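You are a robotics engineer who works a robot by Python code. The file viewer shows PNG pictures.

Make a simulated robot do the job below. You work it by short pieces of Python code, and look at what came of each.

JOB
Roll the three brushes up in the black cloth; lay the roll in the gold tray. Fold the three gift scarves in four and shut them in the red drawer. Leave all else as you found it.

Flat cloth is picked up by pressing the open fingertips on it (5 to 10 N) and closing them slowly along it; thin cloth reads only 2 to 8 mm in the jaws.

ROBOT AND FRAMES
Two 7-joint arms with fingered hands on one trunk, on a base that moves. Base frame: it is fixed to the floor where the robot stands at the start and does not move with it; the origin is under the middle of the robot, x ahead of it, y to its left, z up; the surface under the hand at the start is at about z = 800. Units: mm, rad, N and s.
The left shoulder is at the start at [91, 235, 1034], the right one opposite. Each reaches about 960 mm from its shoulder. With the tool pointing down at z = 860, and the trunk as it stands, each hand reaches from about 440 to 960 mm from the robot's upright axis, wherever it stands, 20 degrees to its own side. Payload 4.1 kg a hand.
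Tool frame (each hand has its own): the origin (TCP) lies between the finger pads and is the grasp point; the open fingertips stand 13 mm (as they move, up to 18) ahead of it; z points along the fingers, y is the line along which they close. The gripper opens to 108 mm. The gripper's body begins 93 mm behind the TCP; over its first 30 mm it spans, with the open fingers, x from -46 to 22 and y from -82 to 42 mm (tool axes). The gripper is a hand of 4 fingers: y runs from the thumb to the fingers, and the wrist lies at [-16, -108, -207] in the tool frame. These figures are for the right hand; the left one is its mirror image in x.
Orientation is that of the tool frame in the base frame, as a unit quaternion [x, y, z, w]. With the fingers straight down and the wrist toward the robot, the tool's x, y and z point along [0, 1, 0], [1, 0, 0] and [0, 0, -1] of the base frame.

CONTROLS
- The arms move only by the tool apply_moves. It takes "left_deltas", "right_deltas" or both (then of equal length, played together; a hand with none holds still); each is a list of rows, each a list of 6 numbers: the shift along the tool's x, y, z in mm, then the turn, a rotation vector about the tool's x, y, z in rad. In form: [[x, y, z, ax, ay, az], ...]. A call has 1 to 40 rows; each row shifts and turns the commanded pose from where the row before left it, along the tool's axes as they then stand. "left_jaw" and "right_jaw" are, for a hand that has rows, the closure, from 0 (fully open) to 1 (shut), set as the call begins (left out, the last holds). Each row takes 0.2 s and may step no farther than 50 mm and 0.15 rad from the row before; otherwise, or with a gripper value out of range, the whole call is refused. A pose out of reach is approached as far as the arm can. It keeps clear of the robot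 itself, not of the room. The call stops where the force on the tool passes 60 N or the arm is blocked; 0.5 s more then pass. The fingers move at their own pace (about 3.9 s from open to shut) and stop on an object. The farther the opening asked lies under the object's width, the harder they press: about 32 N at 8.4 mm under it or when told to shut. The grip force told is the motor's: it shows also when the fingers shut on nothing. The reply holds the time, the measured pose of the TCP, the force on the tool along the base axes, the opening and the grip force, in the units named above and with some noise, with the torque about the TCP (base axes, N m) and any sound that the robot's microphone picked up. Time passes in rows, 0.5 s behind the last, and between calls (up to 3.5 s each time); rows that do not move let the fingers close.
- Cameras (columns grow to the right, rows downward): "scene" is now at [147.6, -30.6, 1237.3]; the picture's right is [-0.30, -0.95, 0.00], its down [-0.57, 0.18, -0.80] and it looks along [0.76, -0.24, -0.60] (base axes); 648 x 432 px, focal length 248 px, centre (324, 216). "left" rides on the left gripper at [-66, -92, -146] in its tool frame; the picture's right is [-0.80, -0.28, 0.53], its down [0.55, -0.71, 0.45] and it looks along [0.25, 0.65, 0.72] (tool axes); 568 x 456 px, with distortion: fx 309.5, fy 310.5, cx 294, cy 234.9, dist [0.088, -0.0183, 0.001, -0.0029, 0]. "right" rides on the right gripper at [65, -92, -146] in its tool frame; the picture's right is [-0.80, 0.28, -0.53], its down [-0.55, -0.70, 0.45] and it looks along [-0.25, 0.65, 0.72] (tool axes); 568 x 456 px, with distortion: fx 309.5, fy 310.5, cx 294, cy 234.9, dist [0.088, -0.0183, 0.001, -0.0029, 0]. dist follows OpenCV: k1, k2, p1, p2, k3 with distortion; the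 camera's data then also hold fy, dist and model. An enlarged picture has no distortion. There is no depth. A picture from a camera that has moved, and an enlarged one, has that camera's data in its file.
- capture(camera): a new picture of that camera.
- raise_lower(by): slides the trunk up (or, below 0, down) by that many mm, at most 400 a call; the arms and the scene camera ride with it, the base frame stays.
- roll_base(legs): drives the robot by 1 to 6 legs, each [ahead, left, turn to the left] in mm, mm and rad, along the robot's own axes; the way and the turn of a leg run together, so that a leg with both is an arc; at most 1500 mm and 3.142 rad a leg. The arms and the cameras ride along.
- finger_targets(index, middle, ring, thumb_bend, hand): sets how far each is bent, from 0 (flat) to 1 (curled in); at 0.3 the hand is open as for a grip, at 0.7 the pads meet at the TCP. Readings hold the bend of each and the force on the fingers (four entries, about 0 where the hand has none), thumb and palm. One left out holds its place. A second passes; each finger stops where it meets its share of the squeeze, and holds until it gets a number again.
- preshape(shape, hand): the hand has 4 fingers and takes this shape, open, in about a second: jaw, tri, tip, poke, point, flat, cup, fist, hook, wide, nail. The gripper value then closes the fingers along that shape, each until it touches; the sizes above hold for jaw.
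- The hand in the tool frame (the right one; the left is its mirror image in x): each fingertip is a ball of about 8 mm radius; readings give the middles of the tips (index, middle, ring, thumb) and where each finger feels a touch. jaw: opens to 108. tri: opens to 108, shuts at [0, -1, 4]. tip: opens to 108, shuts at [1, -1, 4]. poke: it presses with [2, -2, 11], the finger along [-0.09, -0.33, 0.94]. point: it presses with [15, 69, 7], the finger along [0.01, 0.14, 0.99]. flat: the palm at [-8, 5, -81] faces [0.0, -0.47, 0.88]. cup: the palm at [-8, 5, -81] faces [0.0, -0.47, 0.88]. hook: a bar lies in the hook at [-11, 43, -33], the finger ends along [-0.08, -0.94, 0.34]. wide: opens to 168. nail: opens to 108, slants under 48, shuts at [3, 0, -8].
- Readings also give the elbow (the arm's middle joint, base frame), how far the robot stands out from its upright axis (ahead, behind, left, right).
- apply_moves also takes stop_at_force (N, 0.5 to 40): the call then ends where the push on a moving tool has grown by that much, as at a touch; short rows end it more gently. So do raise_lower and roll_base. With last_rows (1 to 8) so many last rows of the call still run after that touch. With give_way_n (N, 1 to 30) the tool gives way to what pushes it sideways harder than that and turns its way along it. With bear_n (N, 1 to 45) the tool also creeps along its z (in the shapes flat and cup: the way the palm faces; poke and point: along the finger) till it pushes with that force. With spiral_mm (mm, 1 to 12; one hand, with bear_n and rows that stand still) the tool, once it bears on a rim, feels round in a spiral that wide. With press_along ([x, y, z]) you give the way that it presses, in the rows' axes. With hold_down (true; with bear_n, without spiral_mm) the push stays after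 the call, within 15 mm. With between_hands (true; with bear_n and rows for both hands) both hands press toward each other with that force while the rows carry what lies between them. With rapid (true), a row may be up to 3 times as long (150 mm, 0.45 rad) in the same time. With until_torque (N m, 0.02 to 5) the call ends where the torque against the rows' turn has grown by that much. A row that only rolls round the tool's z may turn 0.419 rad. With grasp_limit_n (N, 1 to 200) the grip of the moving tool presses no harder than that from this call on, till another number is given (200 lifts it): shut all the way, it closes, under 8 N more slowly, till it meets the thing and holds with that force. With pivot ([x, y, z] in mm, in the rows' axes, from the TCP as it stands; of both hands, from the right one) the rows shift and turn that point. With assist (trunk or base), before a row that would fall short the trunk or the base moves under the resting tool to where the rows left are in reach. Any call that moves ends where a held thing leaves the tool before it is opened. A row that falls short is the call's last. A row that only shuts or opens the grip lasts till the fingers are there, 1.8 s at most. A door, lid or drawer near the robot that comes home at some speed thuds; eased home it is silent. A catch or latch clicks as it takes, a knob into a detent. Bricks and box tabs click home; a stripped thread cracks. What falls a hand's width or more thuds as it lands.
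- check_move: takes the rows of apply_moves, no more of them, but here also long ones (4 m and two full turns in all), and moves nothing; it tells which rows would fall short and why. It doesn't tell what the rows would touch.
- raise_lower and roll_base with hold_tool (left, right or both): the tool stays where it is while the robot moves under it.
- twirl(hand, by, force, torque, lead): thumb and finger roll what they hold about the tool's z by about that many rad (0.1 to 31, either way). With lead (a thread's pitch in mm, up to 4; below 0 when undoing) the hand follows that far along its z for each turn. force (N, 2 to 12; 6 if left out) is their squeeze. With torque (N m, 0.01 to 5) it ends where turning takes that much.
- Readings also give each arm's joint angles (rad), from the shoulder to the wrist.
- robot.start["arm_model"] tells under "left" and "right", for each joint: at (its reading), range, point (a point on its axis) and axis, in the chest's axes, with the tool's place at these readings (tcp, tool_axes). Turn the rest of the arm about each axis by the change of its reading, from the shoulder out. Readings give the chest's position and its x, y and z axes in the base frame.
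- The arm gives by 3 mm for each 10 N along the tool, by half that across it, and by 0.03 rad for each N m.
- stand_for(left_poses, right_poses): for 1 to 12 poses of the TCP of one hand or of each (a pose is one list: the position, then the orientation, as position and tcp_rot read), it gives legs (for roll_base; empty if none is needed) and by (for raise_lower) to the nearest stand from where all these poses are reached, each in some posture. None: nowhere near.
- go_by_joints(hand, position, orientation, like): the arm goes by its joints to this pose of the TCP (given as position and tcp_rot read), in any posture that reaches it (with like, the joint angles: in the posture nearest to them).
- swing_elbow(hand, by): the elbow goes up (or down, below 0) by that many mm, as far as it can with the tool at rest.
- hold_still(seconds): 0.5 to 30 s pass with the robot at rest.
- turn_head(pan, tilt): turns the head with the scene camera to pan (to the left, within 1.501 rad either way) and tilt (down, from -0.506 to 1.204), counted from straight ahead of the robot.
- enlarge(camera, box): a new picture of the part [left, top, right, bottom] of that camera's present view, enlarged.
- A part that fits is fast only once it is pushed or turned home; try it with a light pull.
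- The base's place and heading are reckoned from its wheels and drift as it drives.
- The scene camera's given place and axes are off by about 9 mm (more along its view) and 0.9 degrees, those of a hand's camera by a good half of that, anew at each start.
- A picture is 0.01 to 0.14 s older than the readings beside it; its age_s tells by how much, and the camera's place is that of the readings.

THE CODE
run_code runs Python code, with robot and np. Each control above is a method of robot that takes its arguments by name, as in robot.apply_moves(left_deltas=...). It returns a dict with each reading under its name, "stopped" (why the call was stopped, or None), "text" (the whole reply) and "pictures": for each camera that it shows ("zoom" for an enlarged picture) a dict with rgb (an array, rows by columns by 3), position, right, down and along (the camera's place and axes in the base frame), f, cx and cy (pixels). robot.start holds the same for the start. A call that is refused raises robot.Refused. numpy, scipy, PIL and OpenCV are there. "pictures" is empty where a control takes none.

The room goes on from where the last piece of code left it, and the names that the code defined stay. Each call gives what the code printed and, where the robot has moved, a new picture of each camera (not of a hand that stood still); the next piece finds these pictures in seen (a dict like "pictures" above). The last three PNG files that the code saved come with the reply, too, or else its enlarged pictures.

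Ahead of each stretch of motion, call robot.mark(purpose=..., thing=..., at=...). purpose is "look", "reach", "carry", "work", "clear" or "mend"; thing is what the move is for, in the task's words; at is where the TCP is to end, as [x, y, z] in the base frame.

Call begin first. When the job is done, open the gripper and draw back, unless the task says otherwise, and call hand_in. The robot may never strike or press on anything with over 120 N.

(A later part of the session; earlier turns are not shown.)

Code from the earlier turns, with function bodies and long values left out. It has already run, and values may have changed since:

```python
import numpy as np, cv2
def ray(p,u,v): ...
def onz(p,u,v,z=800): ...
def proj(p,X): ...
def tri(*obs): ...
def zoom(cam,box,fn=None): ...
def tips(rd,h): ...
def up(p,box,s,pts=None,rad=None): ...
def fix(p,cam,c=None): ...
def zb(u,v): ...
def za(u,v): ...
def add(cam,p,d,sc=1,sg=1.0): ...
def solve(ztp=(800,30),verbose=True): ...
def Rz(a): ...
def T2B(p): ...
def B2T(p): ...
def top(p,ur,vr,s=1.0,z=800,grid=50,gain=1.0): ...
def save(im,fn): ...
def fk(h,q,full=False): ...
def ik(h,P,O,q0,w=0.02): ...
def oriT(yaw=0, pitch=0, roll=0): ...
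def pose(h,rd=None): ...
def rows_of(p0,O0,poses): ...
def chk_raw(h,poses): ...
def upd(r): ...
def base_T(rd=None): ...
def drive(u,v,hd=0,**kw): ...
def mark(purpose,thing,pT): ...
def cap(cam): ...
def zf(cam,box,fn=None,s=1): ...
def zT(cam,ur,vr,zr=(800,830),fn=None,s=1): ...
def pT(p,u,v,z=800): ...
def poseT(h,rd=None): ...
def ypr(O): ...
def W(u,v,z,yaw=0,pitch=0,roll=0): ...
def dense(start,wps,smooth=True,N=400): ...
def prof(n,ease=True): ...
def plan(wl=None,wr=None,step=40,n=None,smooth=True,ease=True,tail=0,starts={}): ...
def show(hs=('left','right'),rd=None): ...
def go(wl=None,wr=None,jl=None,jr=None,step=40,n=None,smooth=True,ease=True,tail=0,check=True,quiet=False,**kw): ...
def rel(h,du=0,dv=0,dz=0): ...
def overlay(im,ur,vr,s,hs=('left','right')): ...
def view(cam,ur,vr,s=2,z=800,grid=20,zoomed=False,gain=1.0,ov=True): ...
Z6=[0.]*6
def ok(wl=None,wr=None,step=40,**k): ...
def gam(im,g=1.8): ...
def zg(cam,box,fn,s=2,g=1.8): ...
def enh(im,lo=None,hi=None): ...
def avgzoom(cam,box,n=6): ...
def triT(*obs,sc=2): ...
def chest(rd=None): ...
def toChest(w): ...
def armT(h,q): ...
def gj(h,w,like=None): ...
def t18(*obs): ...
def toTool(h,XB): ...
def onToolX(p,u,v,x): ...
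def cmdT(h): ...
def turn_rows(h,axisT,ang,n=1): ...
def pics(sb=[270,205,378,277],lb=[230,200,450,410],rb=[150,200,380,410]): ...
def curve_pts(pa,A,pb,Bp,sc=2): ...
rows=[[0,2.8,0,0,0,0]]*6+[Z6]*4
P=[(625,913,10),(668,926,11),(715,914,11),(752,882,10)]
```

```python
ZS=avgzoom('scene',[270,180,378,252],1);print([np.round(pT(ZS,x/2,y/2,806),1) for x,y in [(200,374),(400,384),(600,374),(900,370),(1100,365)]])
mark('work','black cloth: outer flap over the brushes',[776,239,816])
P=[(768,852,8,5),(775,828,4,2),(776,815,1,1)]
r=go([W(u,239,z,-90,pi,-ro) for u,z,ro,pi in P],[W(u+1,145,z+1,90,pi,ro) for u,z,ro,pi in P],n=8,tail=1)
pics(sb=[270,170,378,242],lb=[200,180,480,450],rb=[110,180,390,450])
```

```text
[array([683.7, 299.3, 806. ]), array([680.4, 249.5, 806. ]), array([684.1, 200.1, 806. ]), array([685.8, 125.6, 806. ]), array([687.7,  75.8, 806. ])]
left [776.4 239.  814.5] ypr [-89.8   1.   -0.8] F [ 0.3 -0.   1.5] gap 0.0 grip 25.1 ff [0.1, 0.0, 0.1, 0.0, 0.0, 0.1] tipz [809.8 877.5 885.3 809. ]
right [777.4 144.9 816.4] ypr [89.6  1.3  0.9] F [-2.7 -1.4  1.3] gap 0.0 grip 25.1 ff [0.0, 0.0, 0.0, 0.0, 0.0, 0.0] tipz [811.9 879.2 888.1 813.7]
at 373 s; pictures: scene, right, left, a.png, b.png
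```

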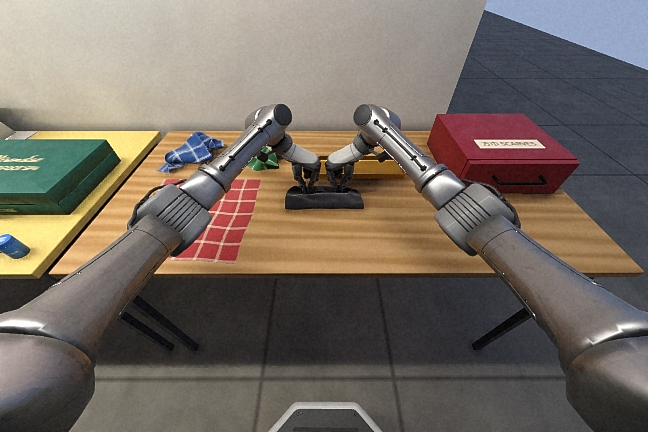

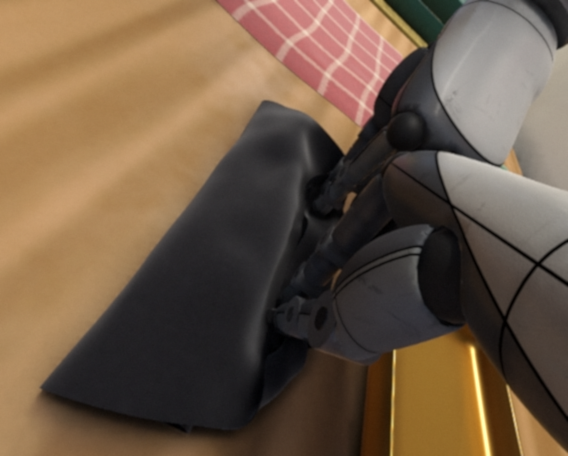

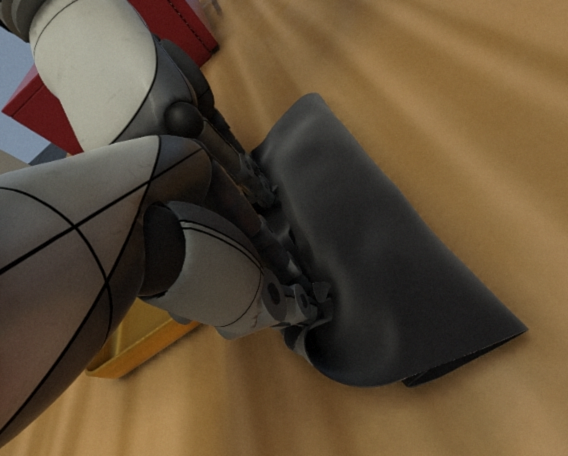

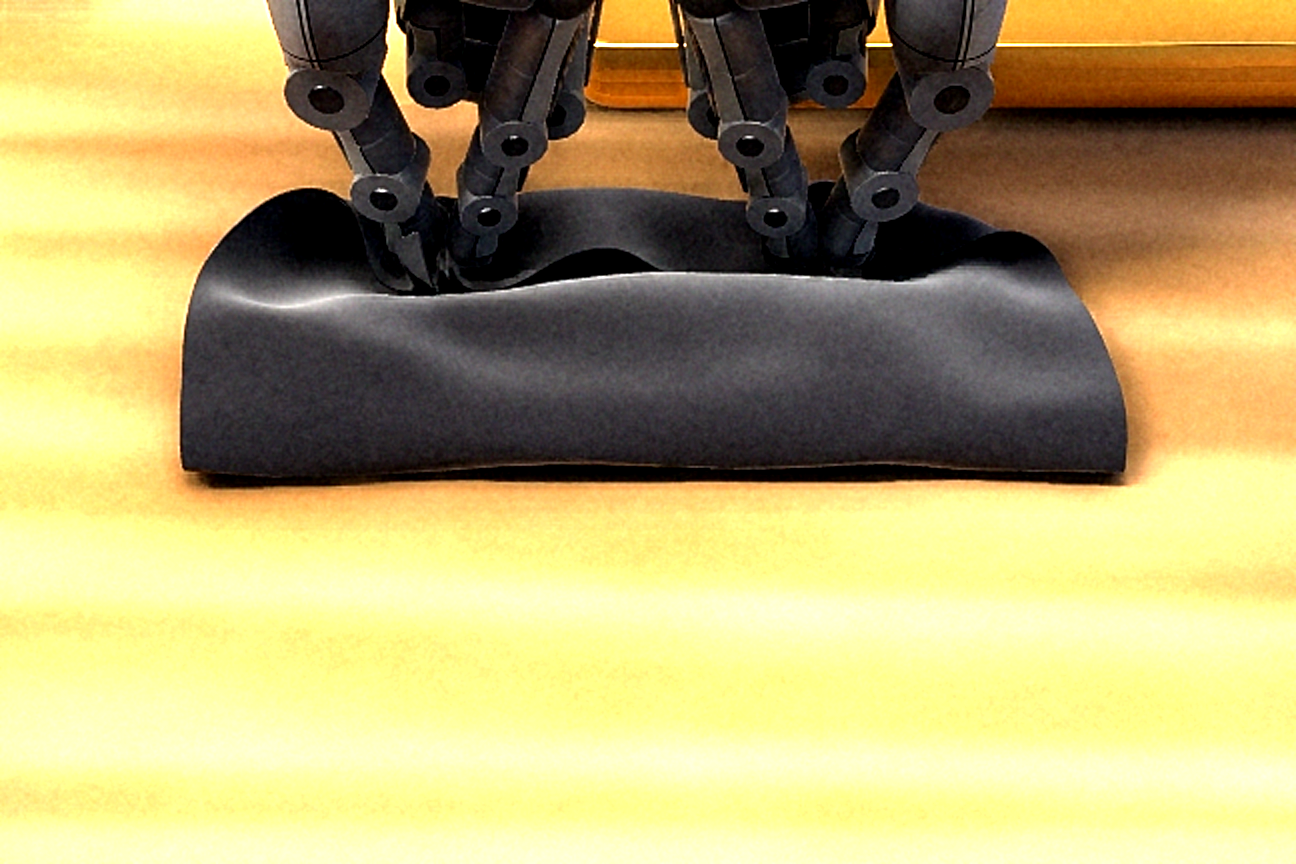

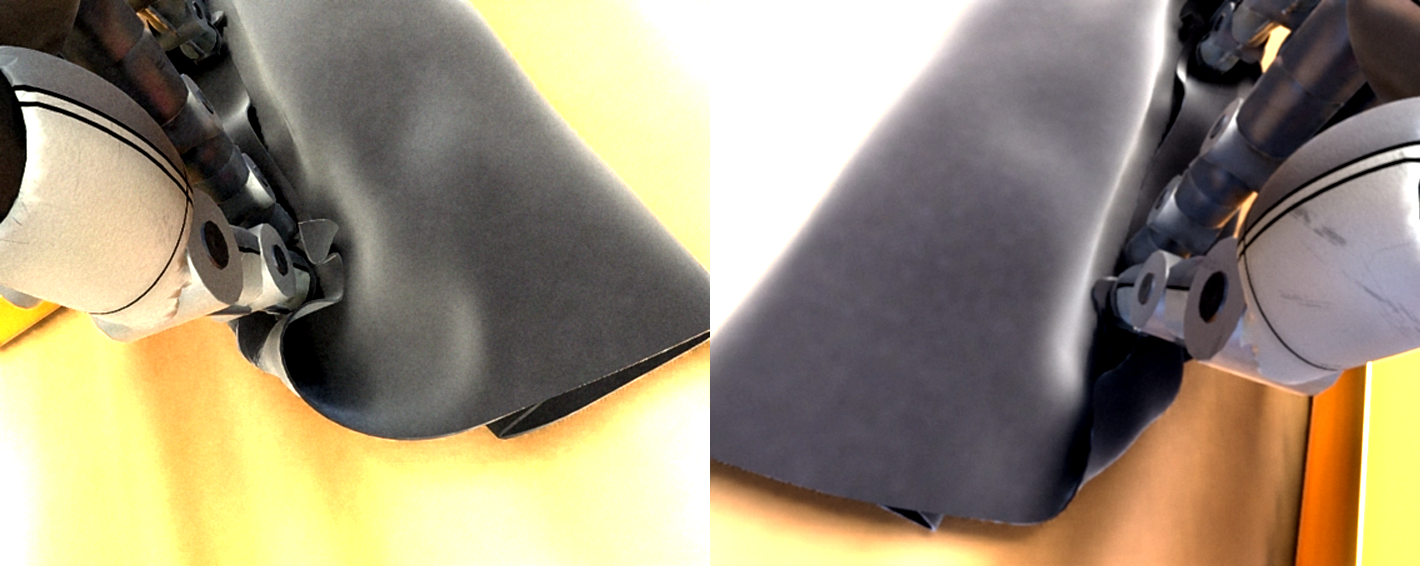

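```python
mark('clear','black cloth',[790,290,890])
r=go([W(778,260,813.5,-90,.8,0)],[W(779,124,815,90,.8,0)],jl=.66,jr=.66,n=8,tail=1,ease=False)
r=go([W(780,263,838,-90,2,0),W(770,330,900,-75,8,0)],[W(781,121,838,90,2,0),W(770,60,900,70,8,0)],n=8)
pics(sb=[270,170,378,242],lb=[200,150,500,450],rb=[70,150,370,450])
save(view('scene',(660,860),(40,340),s=3.5,z=808,zoomed=True,gain=1.8),'c.png')
```

```text
left [777.6 259.6 813.6] ypr [-89.9   1.1  -0.4] F [-0.1 -1.6  0.2] gap 38.7 grip 0.1 ff [0.1, 0.1, 0.1, 0.1, 0.0, 0.0] tipz [809.8 864.3 873.2 810.4]
right [778.8 123.6 814.7] ypr [90.1  0.7  0.5] F [-1.8 -0.7  0.3] gap 37.8 grip 0.0 ff [0.0, 0.1, 0.0, 0.0, 0.0, 0.0] tipz [811.2 865.9 874.8 812. ]
left [769.8 329.7 900.6] ypr [-75.    7.9   0.4] F [ 1.3 -0.1 -1.2] gap 38.7 grip 0.0 ff [0.0, 0.0, 0.1, 0.0, 0.1, 0.0] tipz [899.8 950.6 959.  894.2]
right [769.7  60.3 900.7] ypr [70.   7.9 -0.5] F [-0.3 -1.9  1.5] gap 37.8 grip 0.1 ff [0.0, 0.1, 0.1, 0.1, 0.0, 0.1] tipz [900.6 951.1 958.3 894.7]
at 377 s; pictures: scene, right, left, a.png, b.png, c.png
```

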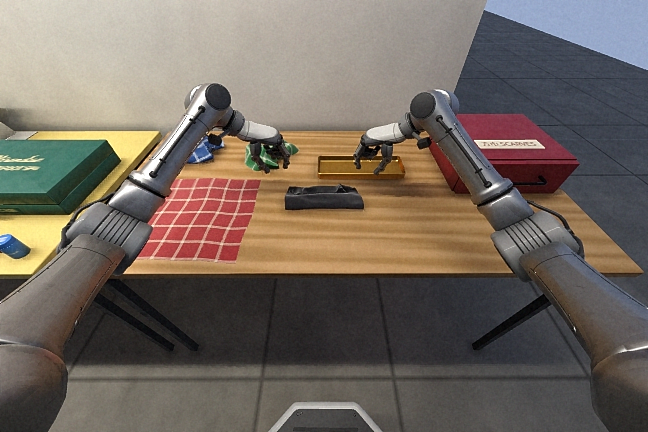

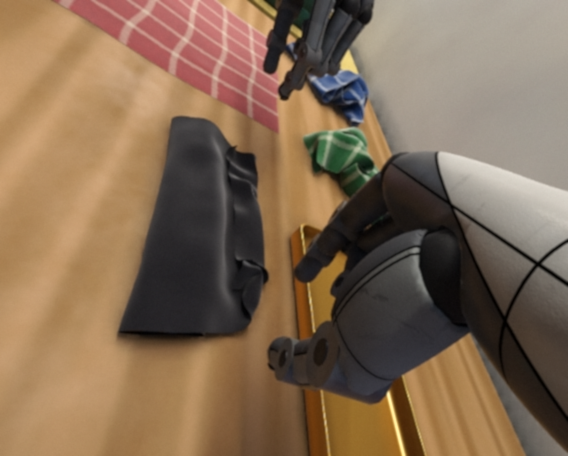

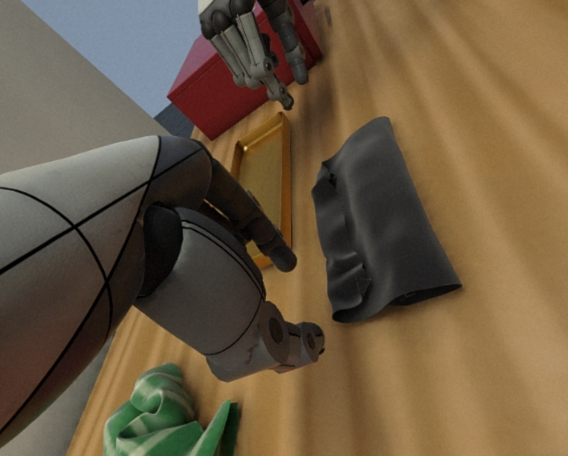

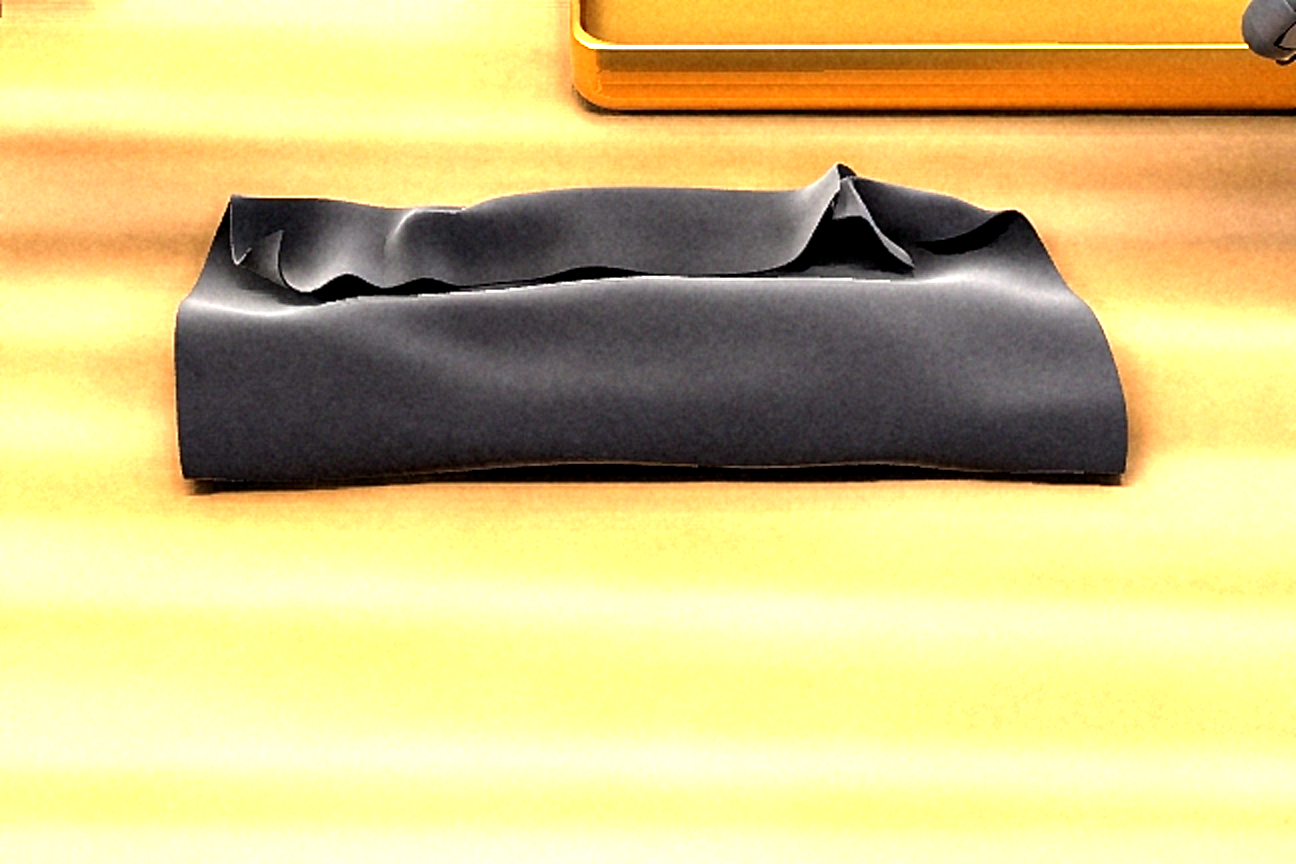

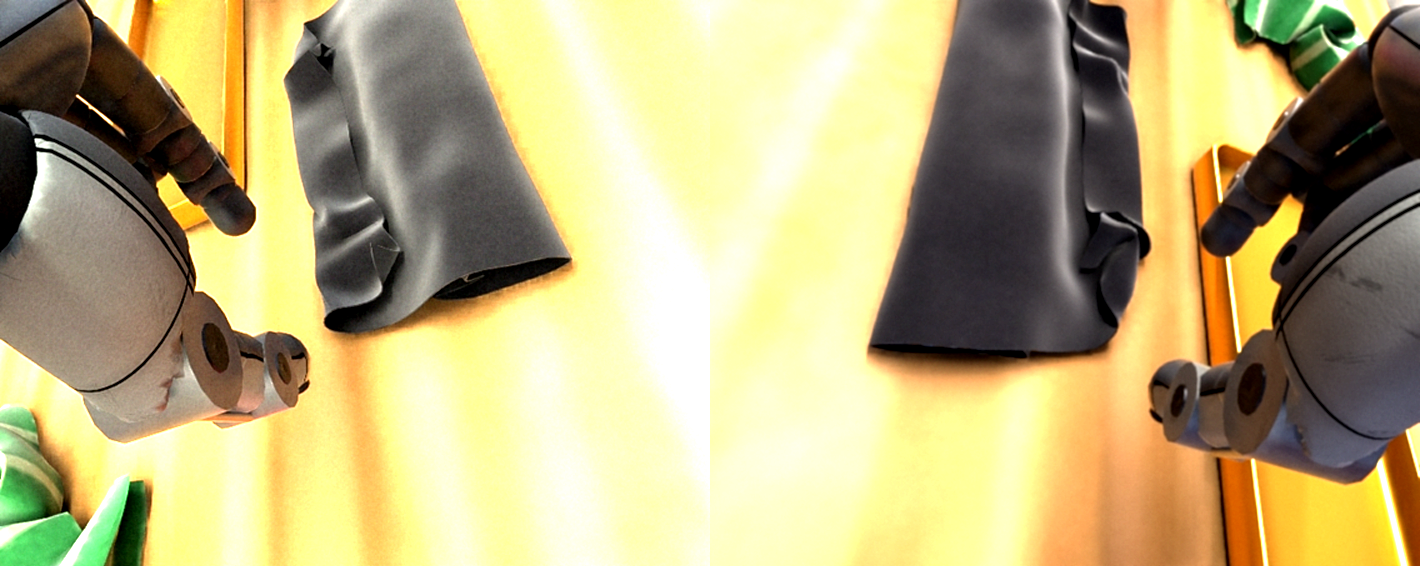

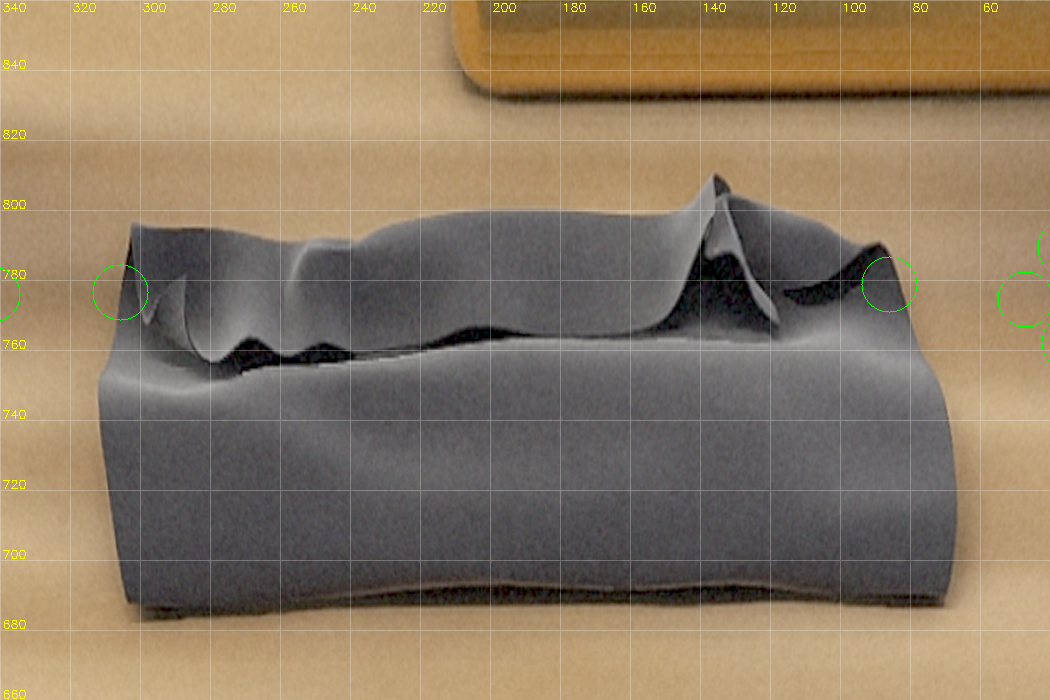

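```python
ZL=avgzoom('left',[320,250,480,340],4);ZR=avgzoom('right',[110,280,270,370],4)
save(np.vstack([enh(cv2.resize(ZL['rgb'],None,fx=2,fy=2,interpolation=cv2.INTER_CUBIC),5,90),enh(cv2.resize(ZR['rgb'],None,fx=2,fy=2,interpolation=cv2.INTER_CUBIC),5,90)]),'a.png')
save(view('scene',(800,1000),(-120,260),s=3,z=800,zoomed=True),'b.png')
save(view('scene',(800,1000),(-120,260),s=3,z=822,zoomed=True),'c.png')
```

```text
at 377 s; pictures: a.png, b.png, c.png
```

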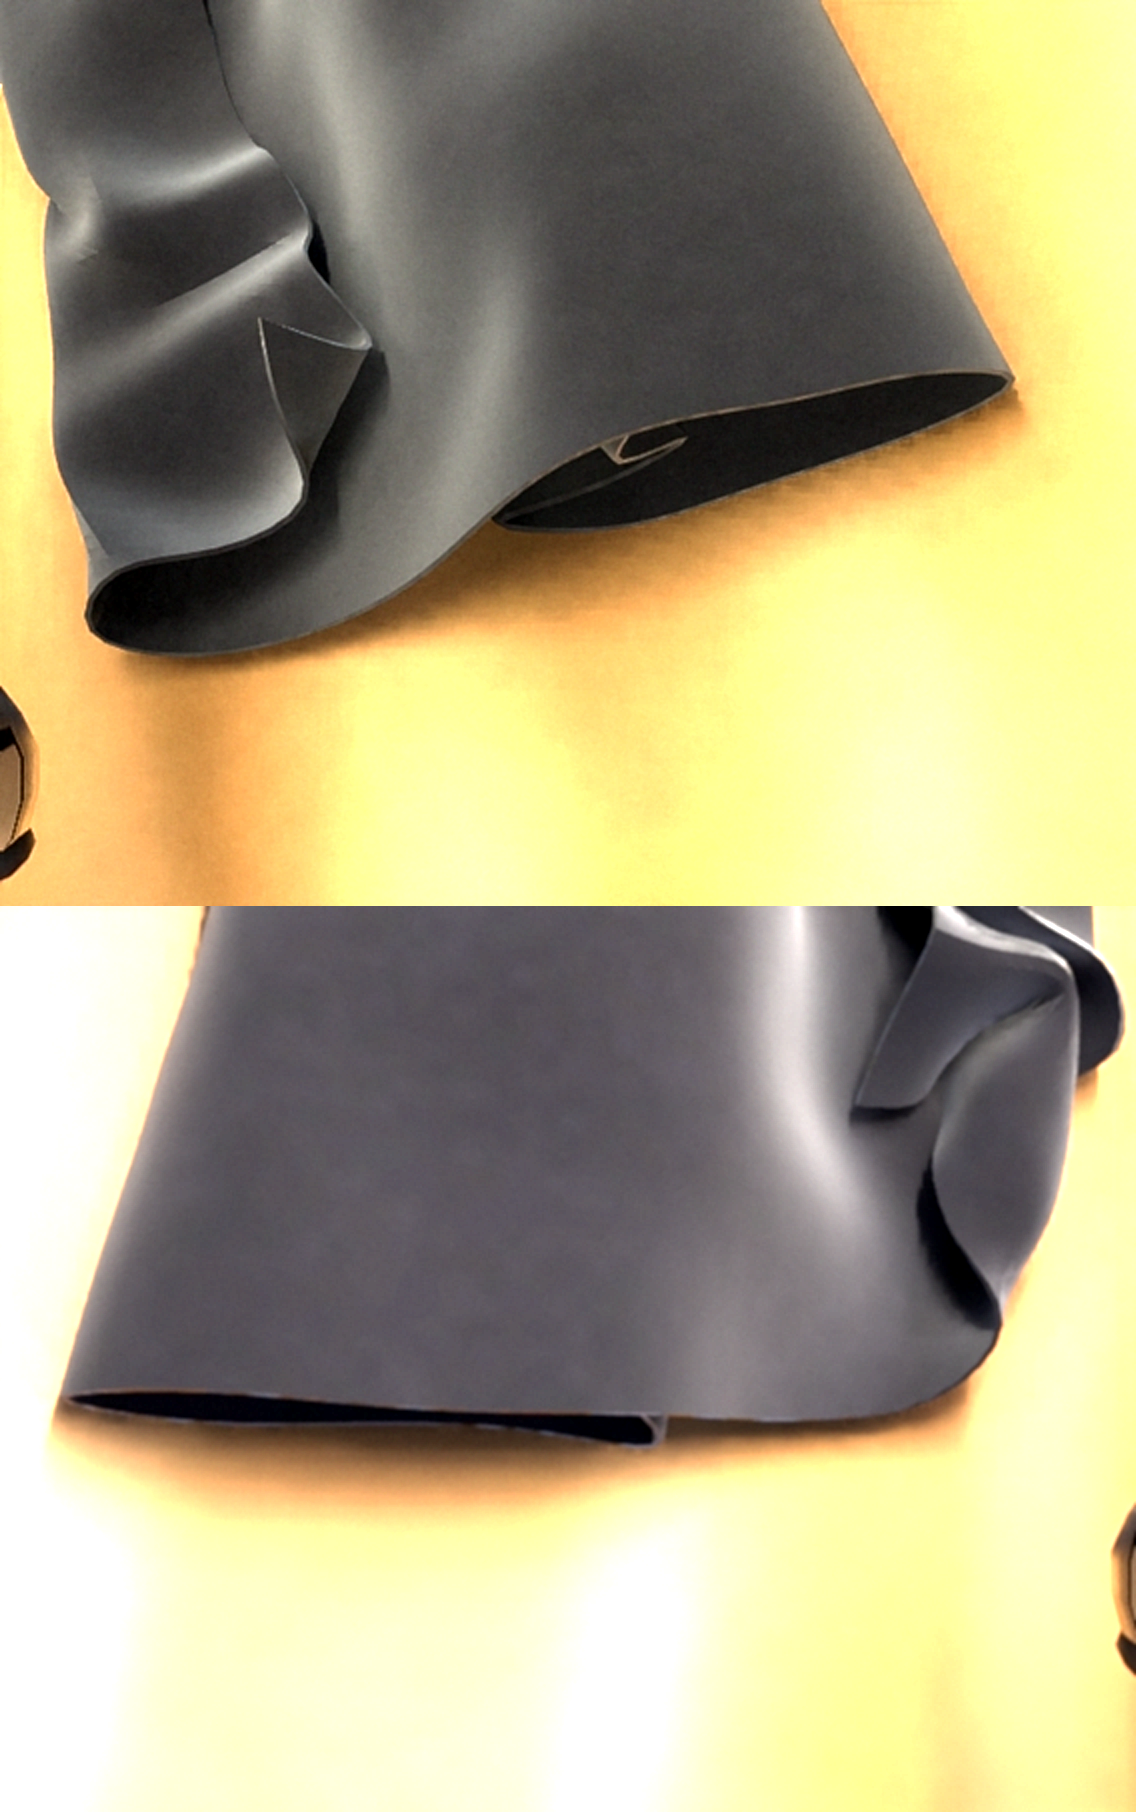

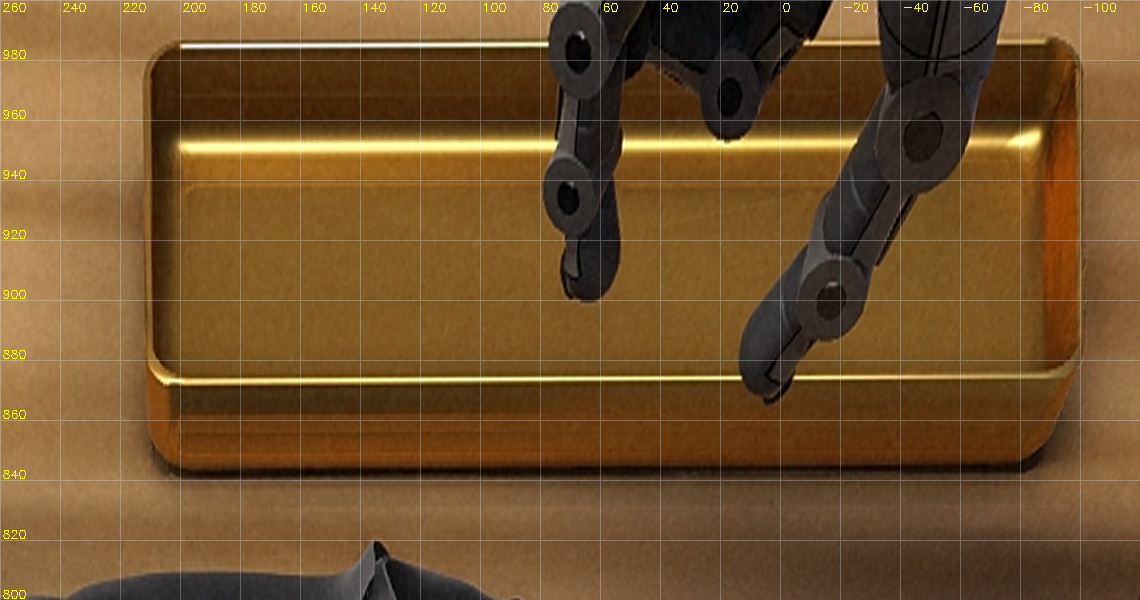

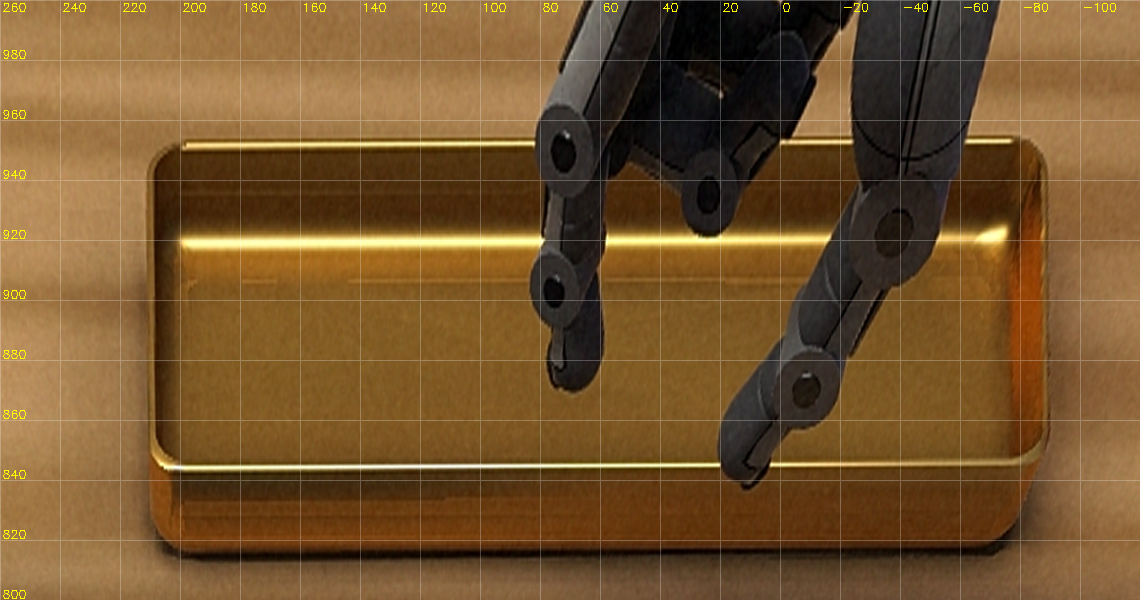

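```python
print(ok(None,[W(716,205,850),W(716,205,813),W(730,200,900),W(860,100,890,0,5),W(896,75,830,0,10),W(896,75,818,0,10)]))
mark('reach','roll of brushes',[716,205,850])
upd(robot.preshape(shape='jaw',hand='right'))
r=go([W(730,430,930,-45,8,0),W(680,500,940,-20,5,0)],[W(745,130,915,35,4,0),W(717,203,885,0,0,0),W(716.5,205,848,0,0,0)],jr=.39,n=14,tail=1)
print(np.round(B2T(tips(r,'right')),1))
save(view('scene',(640,860),(40,340),s=3.5,z=808,zoomed=True,gain=1.8),'c.png')
pics(sb=None,lb=None,rb=[100,120,450,420])
```

```text
(True, 'every row is in reach')
left [679.8 500.1 940.2] ypr [-20.2   5.1   0.2] F [-0.5  0.  -0.1] gap 38.7 grip 0.0 ff [0.0, 0.0, 0.0, 0.0, 0.0, 0.1] tipz [938.1 990.6 999.3 935.1]
right [716.5 204.6 847.6] ypr [-0.1 -0.4  0. ] F [-1.4 -2.   0.7] gap 66.0 grip 0.1 ff [0.0, 0.0, 0.0, 0.1, 0.0, 0.1] tipz [843.2 842.8 847.  844.7]
[[756.3 213.4 843.2]
 [757.7 194.4 842.8]
 [757.4 175.7 847. ]
 [676.6 200.6 844.7]]
at 382 s; pictures: scene, right, left, c.png, b.png
```

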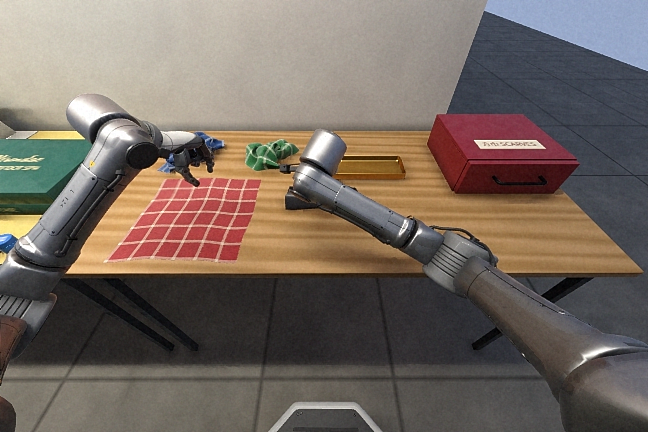

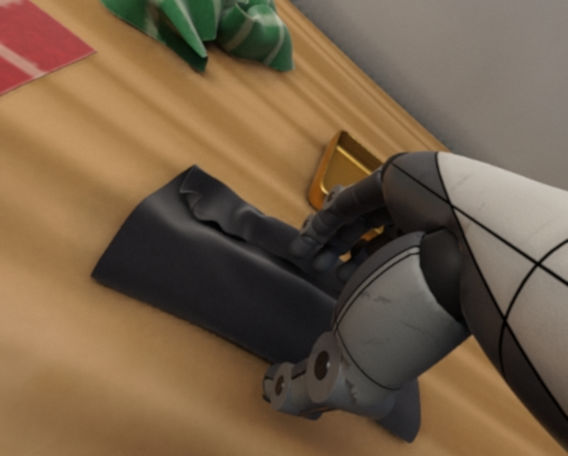

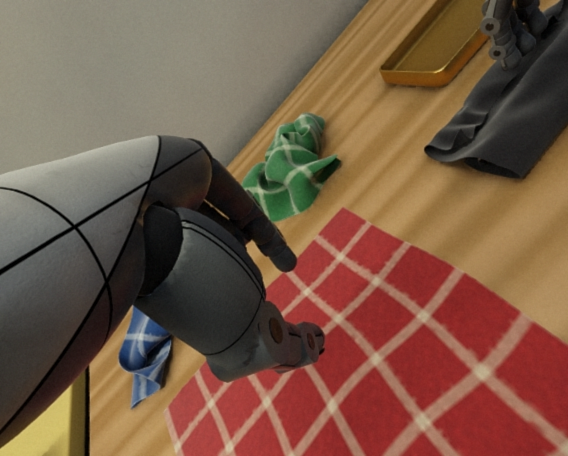

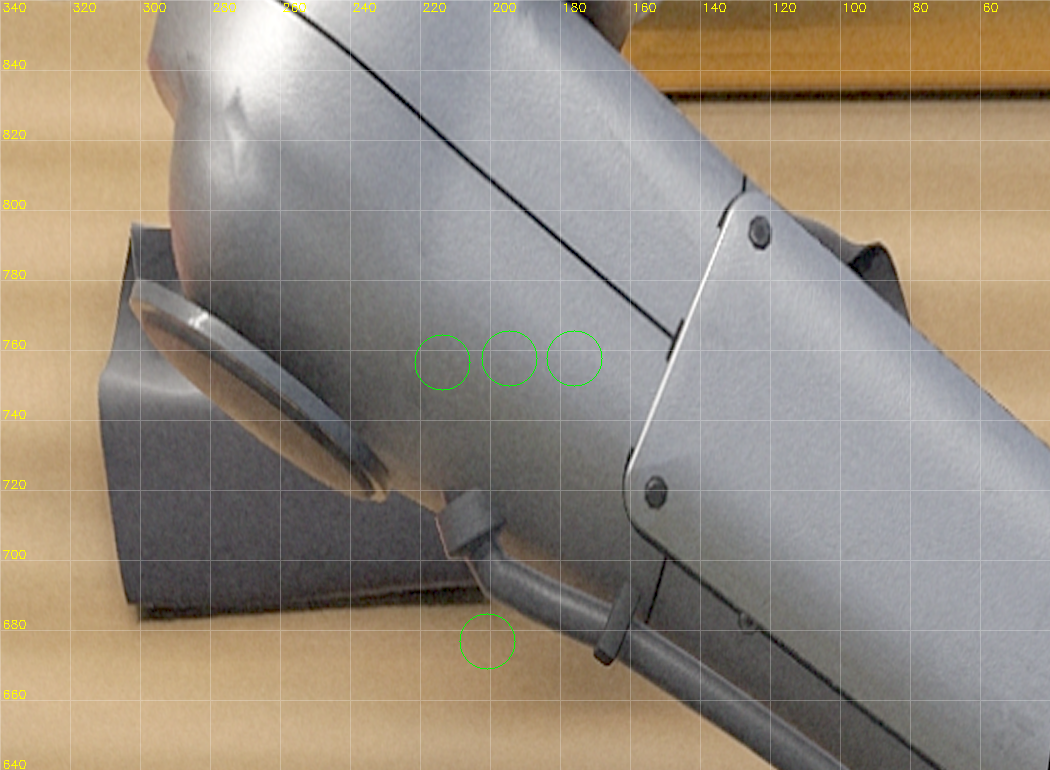

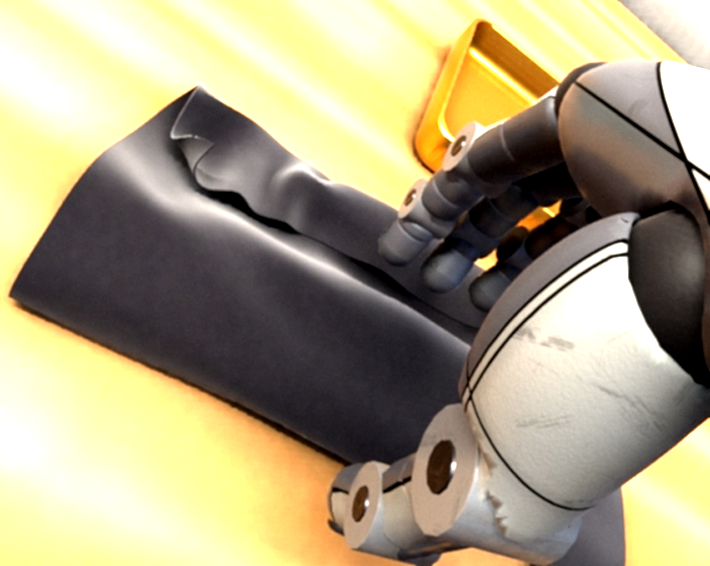

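```python
mark('reach','roll of brushes',[716,205,815])
r=go(None,[W(716.5,205,815.3,0,-.8,0)],n=6,tail=1)
print(np.round(B2T(tips(r,'right')),1))
ZL=avgzoom('left',[400,40,568,200],4)
save(enh(cv2.resize(ZL['rgb'],None,fx=2,fy=2,interpolation=cv2.INTER_CUBIC),5,80),'a.png')
pics(sb=None,lb=None,rb=[100,120,450,420])
```

```text
right [716.4 205.6 815.8] ypr [-0.1 -0.4  0. ] F [-0.2 -1.1  1.9] gap 66.2 grip 0.0 ff [0.0, 0.0, 0.0, 0.0, 0.0, 0.1] tipz [811.3 811.  815.2 812.9]
[[757.2 215.5 811.3]
 [757.6 195.5 811. ]
 [757.4 176.8 815.2]
 [676.5 201.6 812.9]]
at 384 s; pictures: scene, right, a.png, b.png
```

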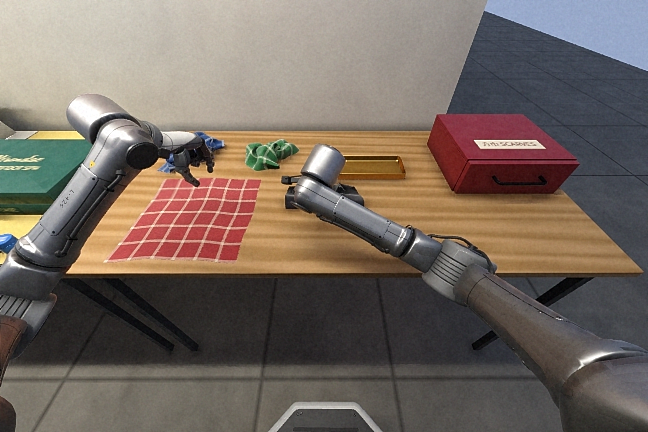

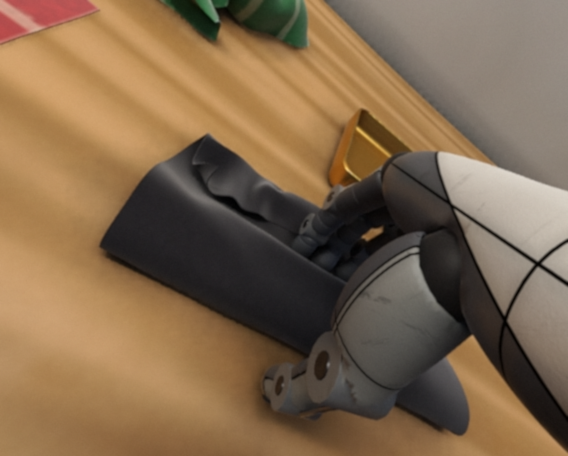

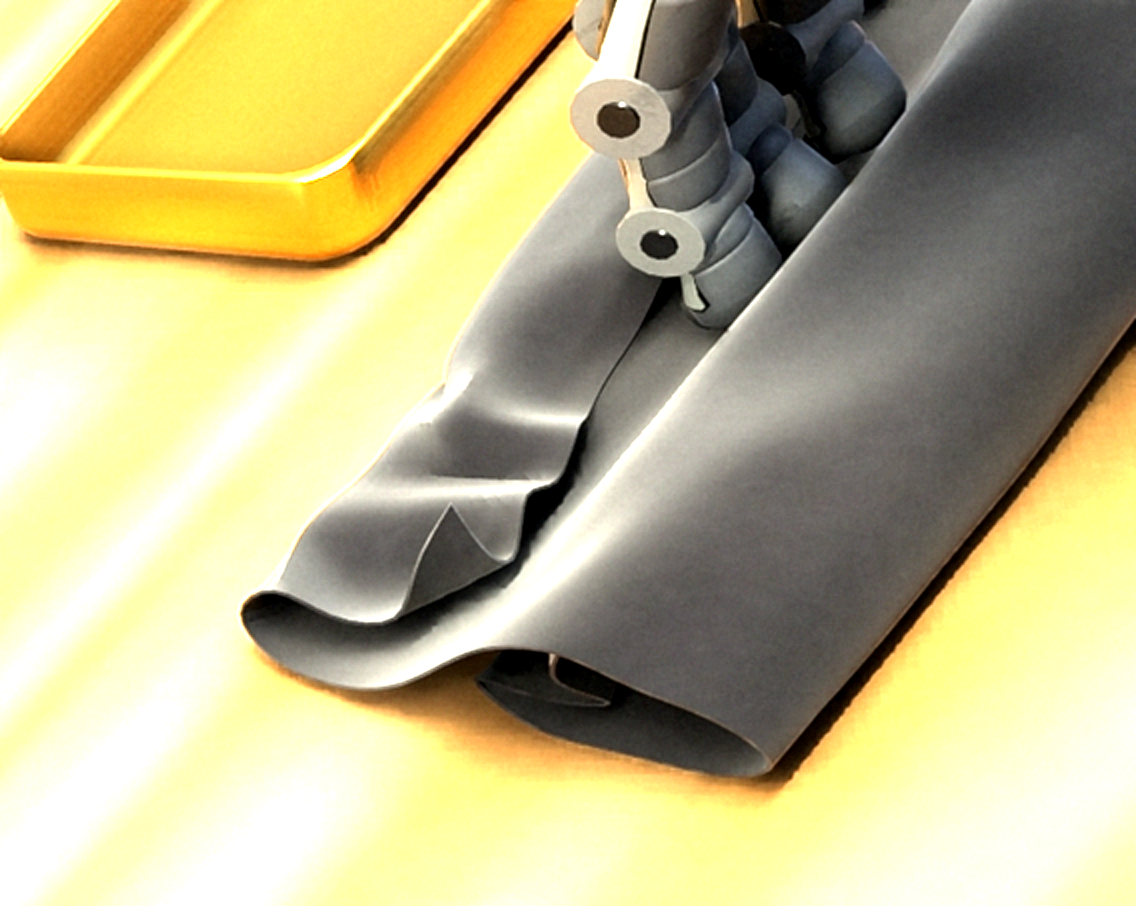

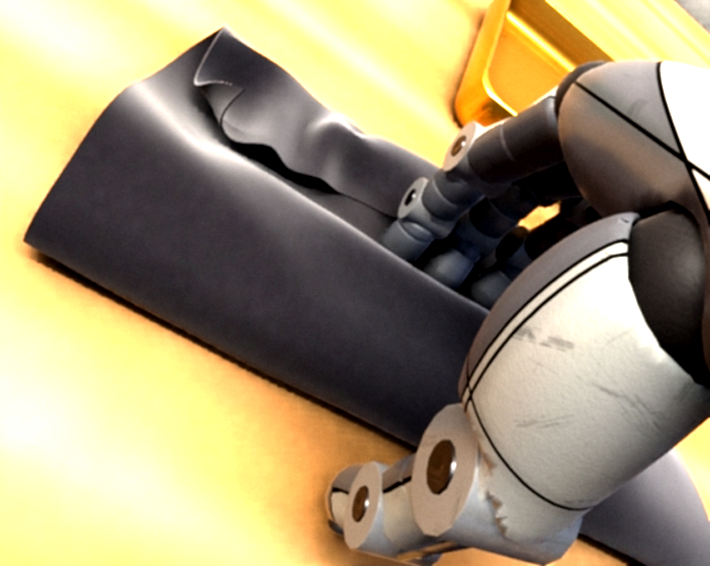

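```python
r=go(None,[W(717.5,205,813.2,0,2.2,0)],n=3,tail=1)
print(np.round(B2T(tips(r,'right')),1))
r=upd(robot.apply_moves(right_deltas=[[0,1.0,0,0,0,0]]*2+[Z6]*6,right_jaw=1.0,grasp_limit_n=6))
show(['right']);print(np.round(B2T(tips(r,'right')),1))
ZL=avgzoom('left',[400,20,568,200],3)
save(enh(cv2.resize(ZL['rgb'],None,fx=2,fy=2,interpolation=cv2.INTER_CUBIC),5,80),'a.png')
pics(sb=None,lb=None,rb=[100,120,450,420])
```

```text
right [716.8 204.9 814.4] ypr [ 0.3  1.8 -0.1] F [-0.2 -2.8  3.5] gap 66.0 grip 0.1 ff [0.0, 0.0, 0.0, 0.1, 2.1, 0.1] tipz [811.4 812.5 815.4 810.2]
[[756.9 213.8 811.4]
 [757.2 195.1 812.5]
 [758.  176.3 815.4]
 [675.8 200.8 810.2]]
right [720.3 204.7 814.8] ypr [ 0.3  2.2 -0.2] F [-5.4 -2.8  4.1] gap 41.4 grip 6.1 ff [0.5, 0.1, 0.5, 0.0, 2.7, 0.0] tipz [810.1 811.8 814.2 810.9]
[[741.2 213.  810.1]
 [742.5 194.7 811.8]
 [741.1 178.1 814.2]
 [680.7 200.9 810.9]]
at 388 s; pictures: scene, right, a.png, b.png
```

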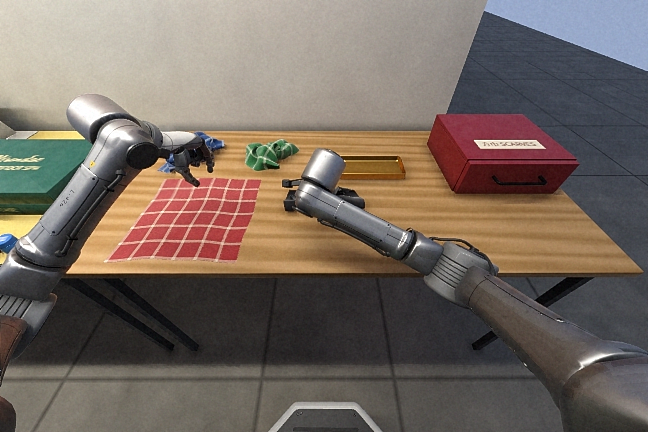

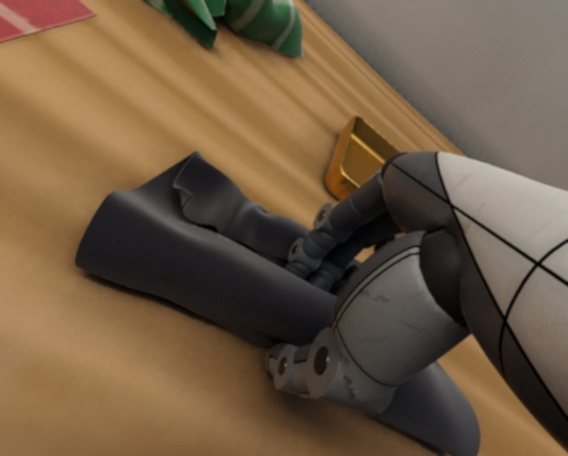

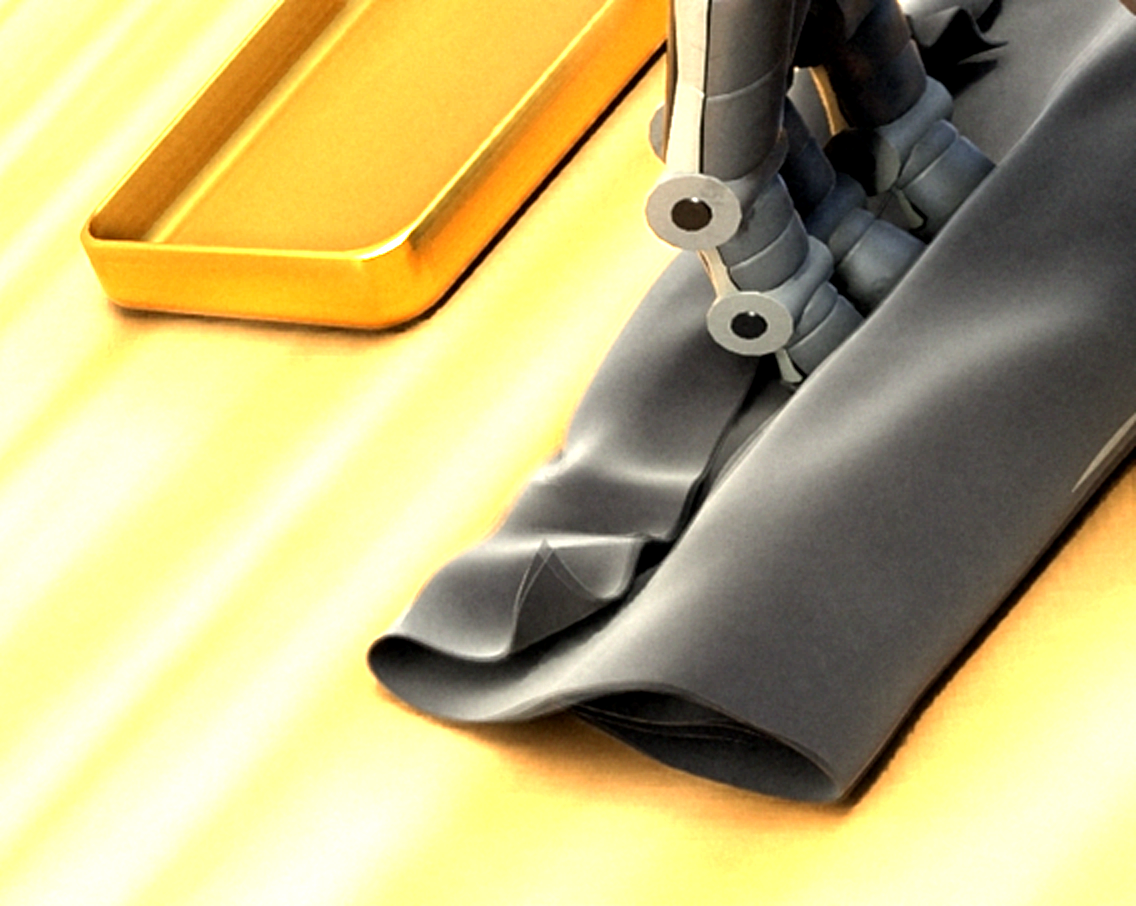

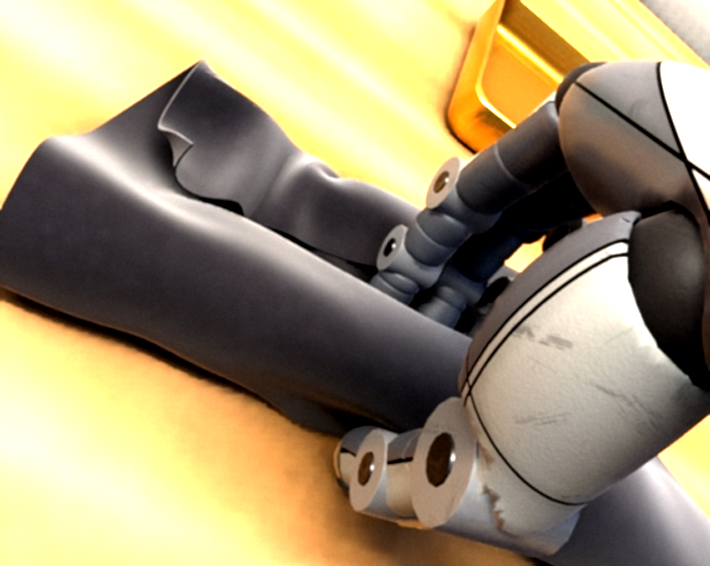

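```python
mark('carry','roll of brushes',[722,205,832])
r=go(None,[W(721,205,832,0,2.2,0)],n=7,tail=2)
print(np.round(B2T(tips(r,'right')),1))
ZL=avgzoom('left',[400,0,568,180],3)
save(enh(cv2.resize(ZL['rgb'],None,fx=2,fy=2,interpolation=cv2.INTER_CUBIC),5,80),'a.png')
pics(sb=None,lb=None,rb=[60,120,500,456])
```

```text
right [719.7 204.8 830.3] ypr [ 0.3  2.2 -0.2] F [-1.5 -2.7  0.1] gap 10.1 grip 6.5 ff [0.0, 0.1, 0.0, 0.0, 0.4, 0.0] tipz [825.7 825.8 831.1 826.5]
[[725.9 214.4 825.7]
 [729.1 195.3 825.8]
 [735.8 177.1 831.1]
 [695.3 202.9 826.5]]
at 391 s; pictures: scene, right, a.png, b.png
```

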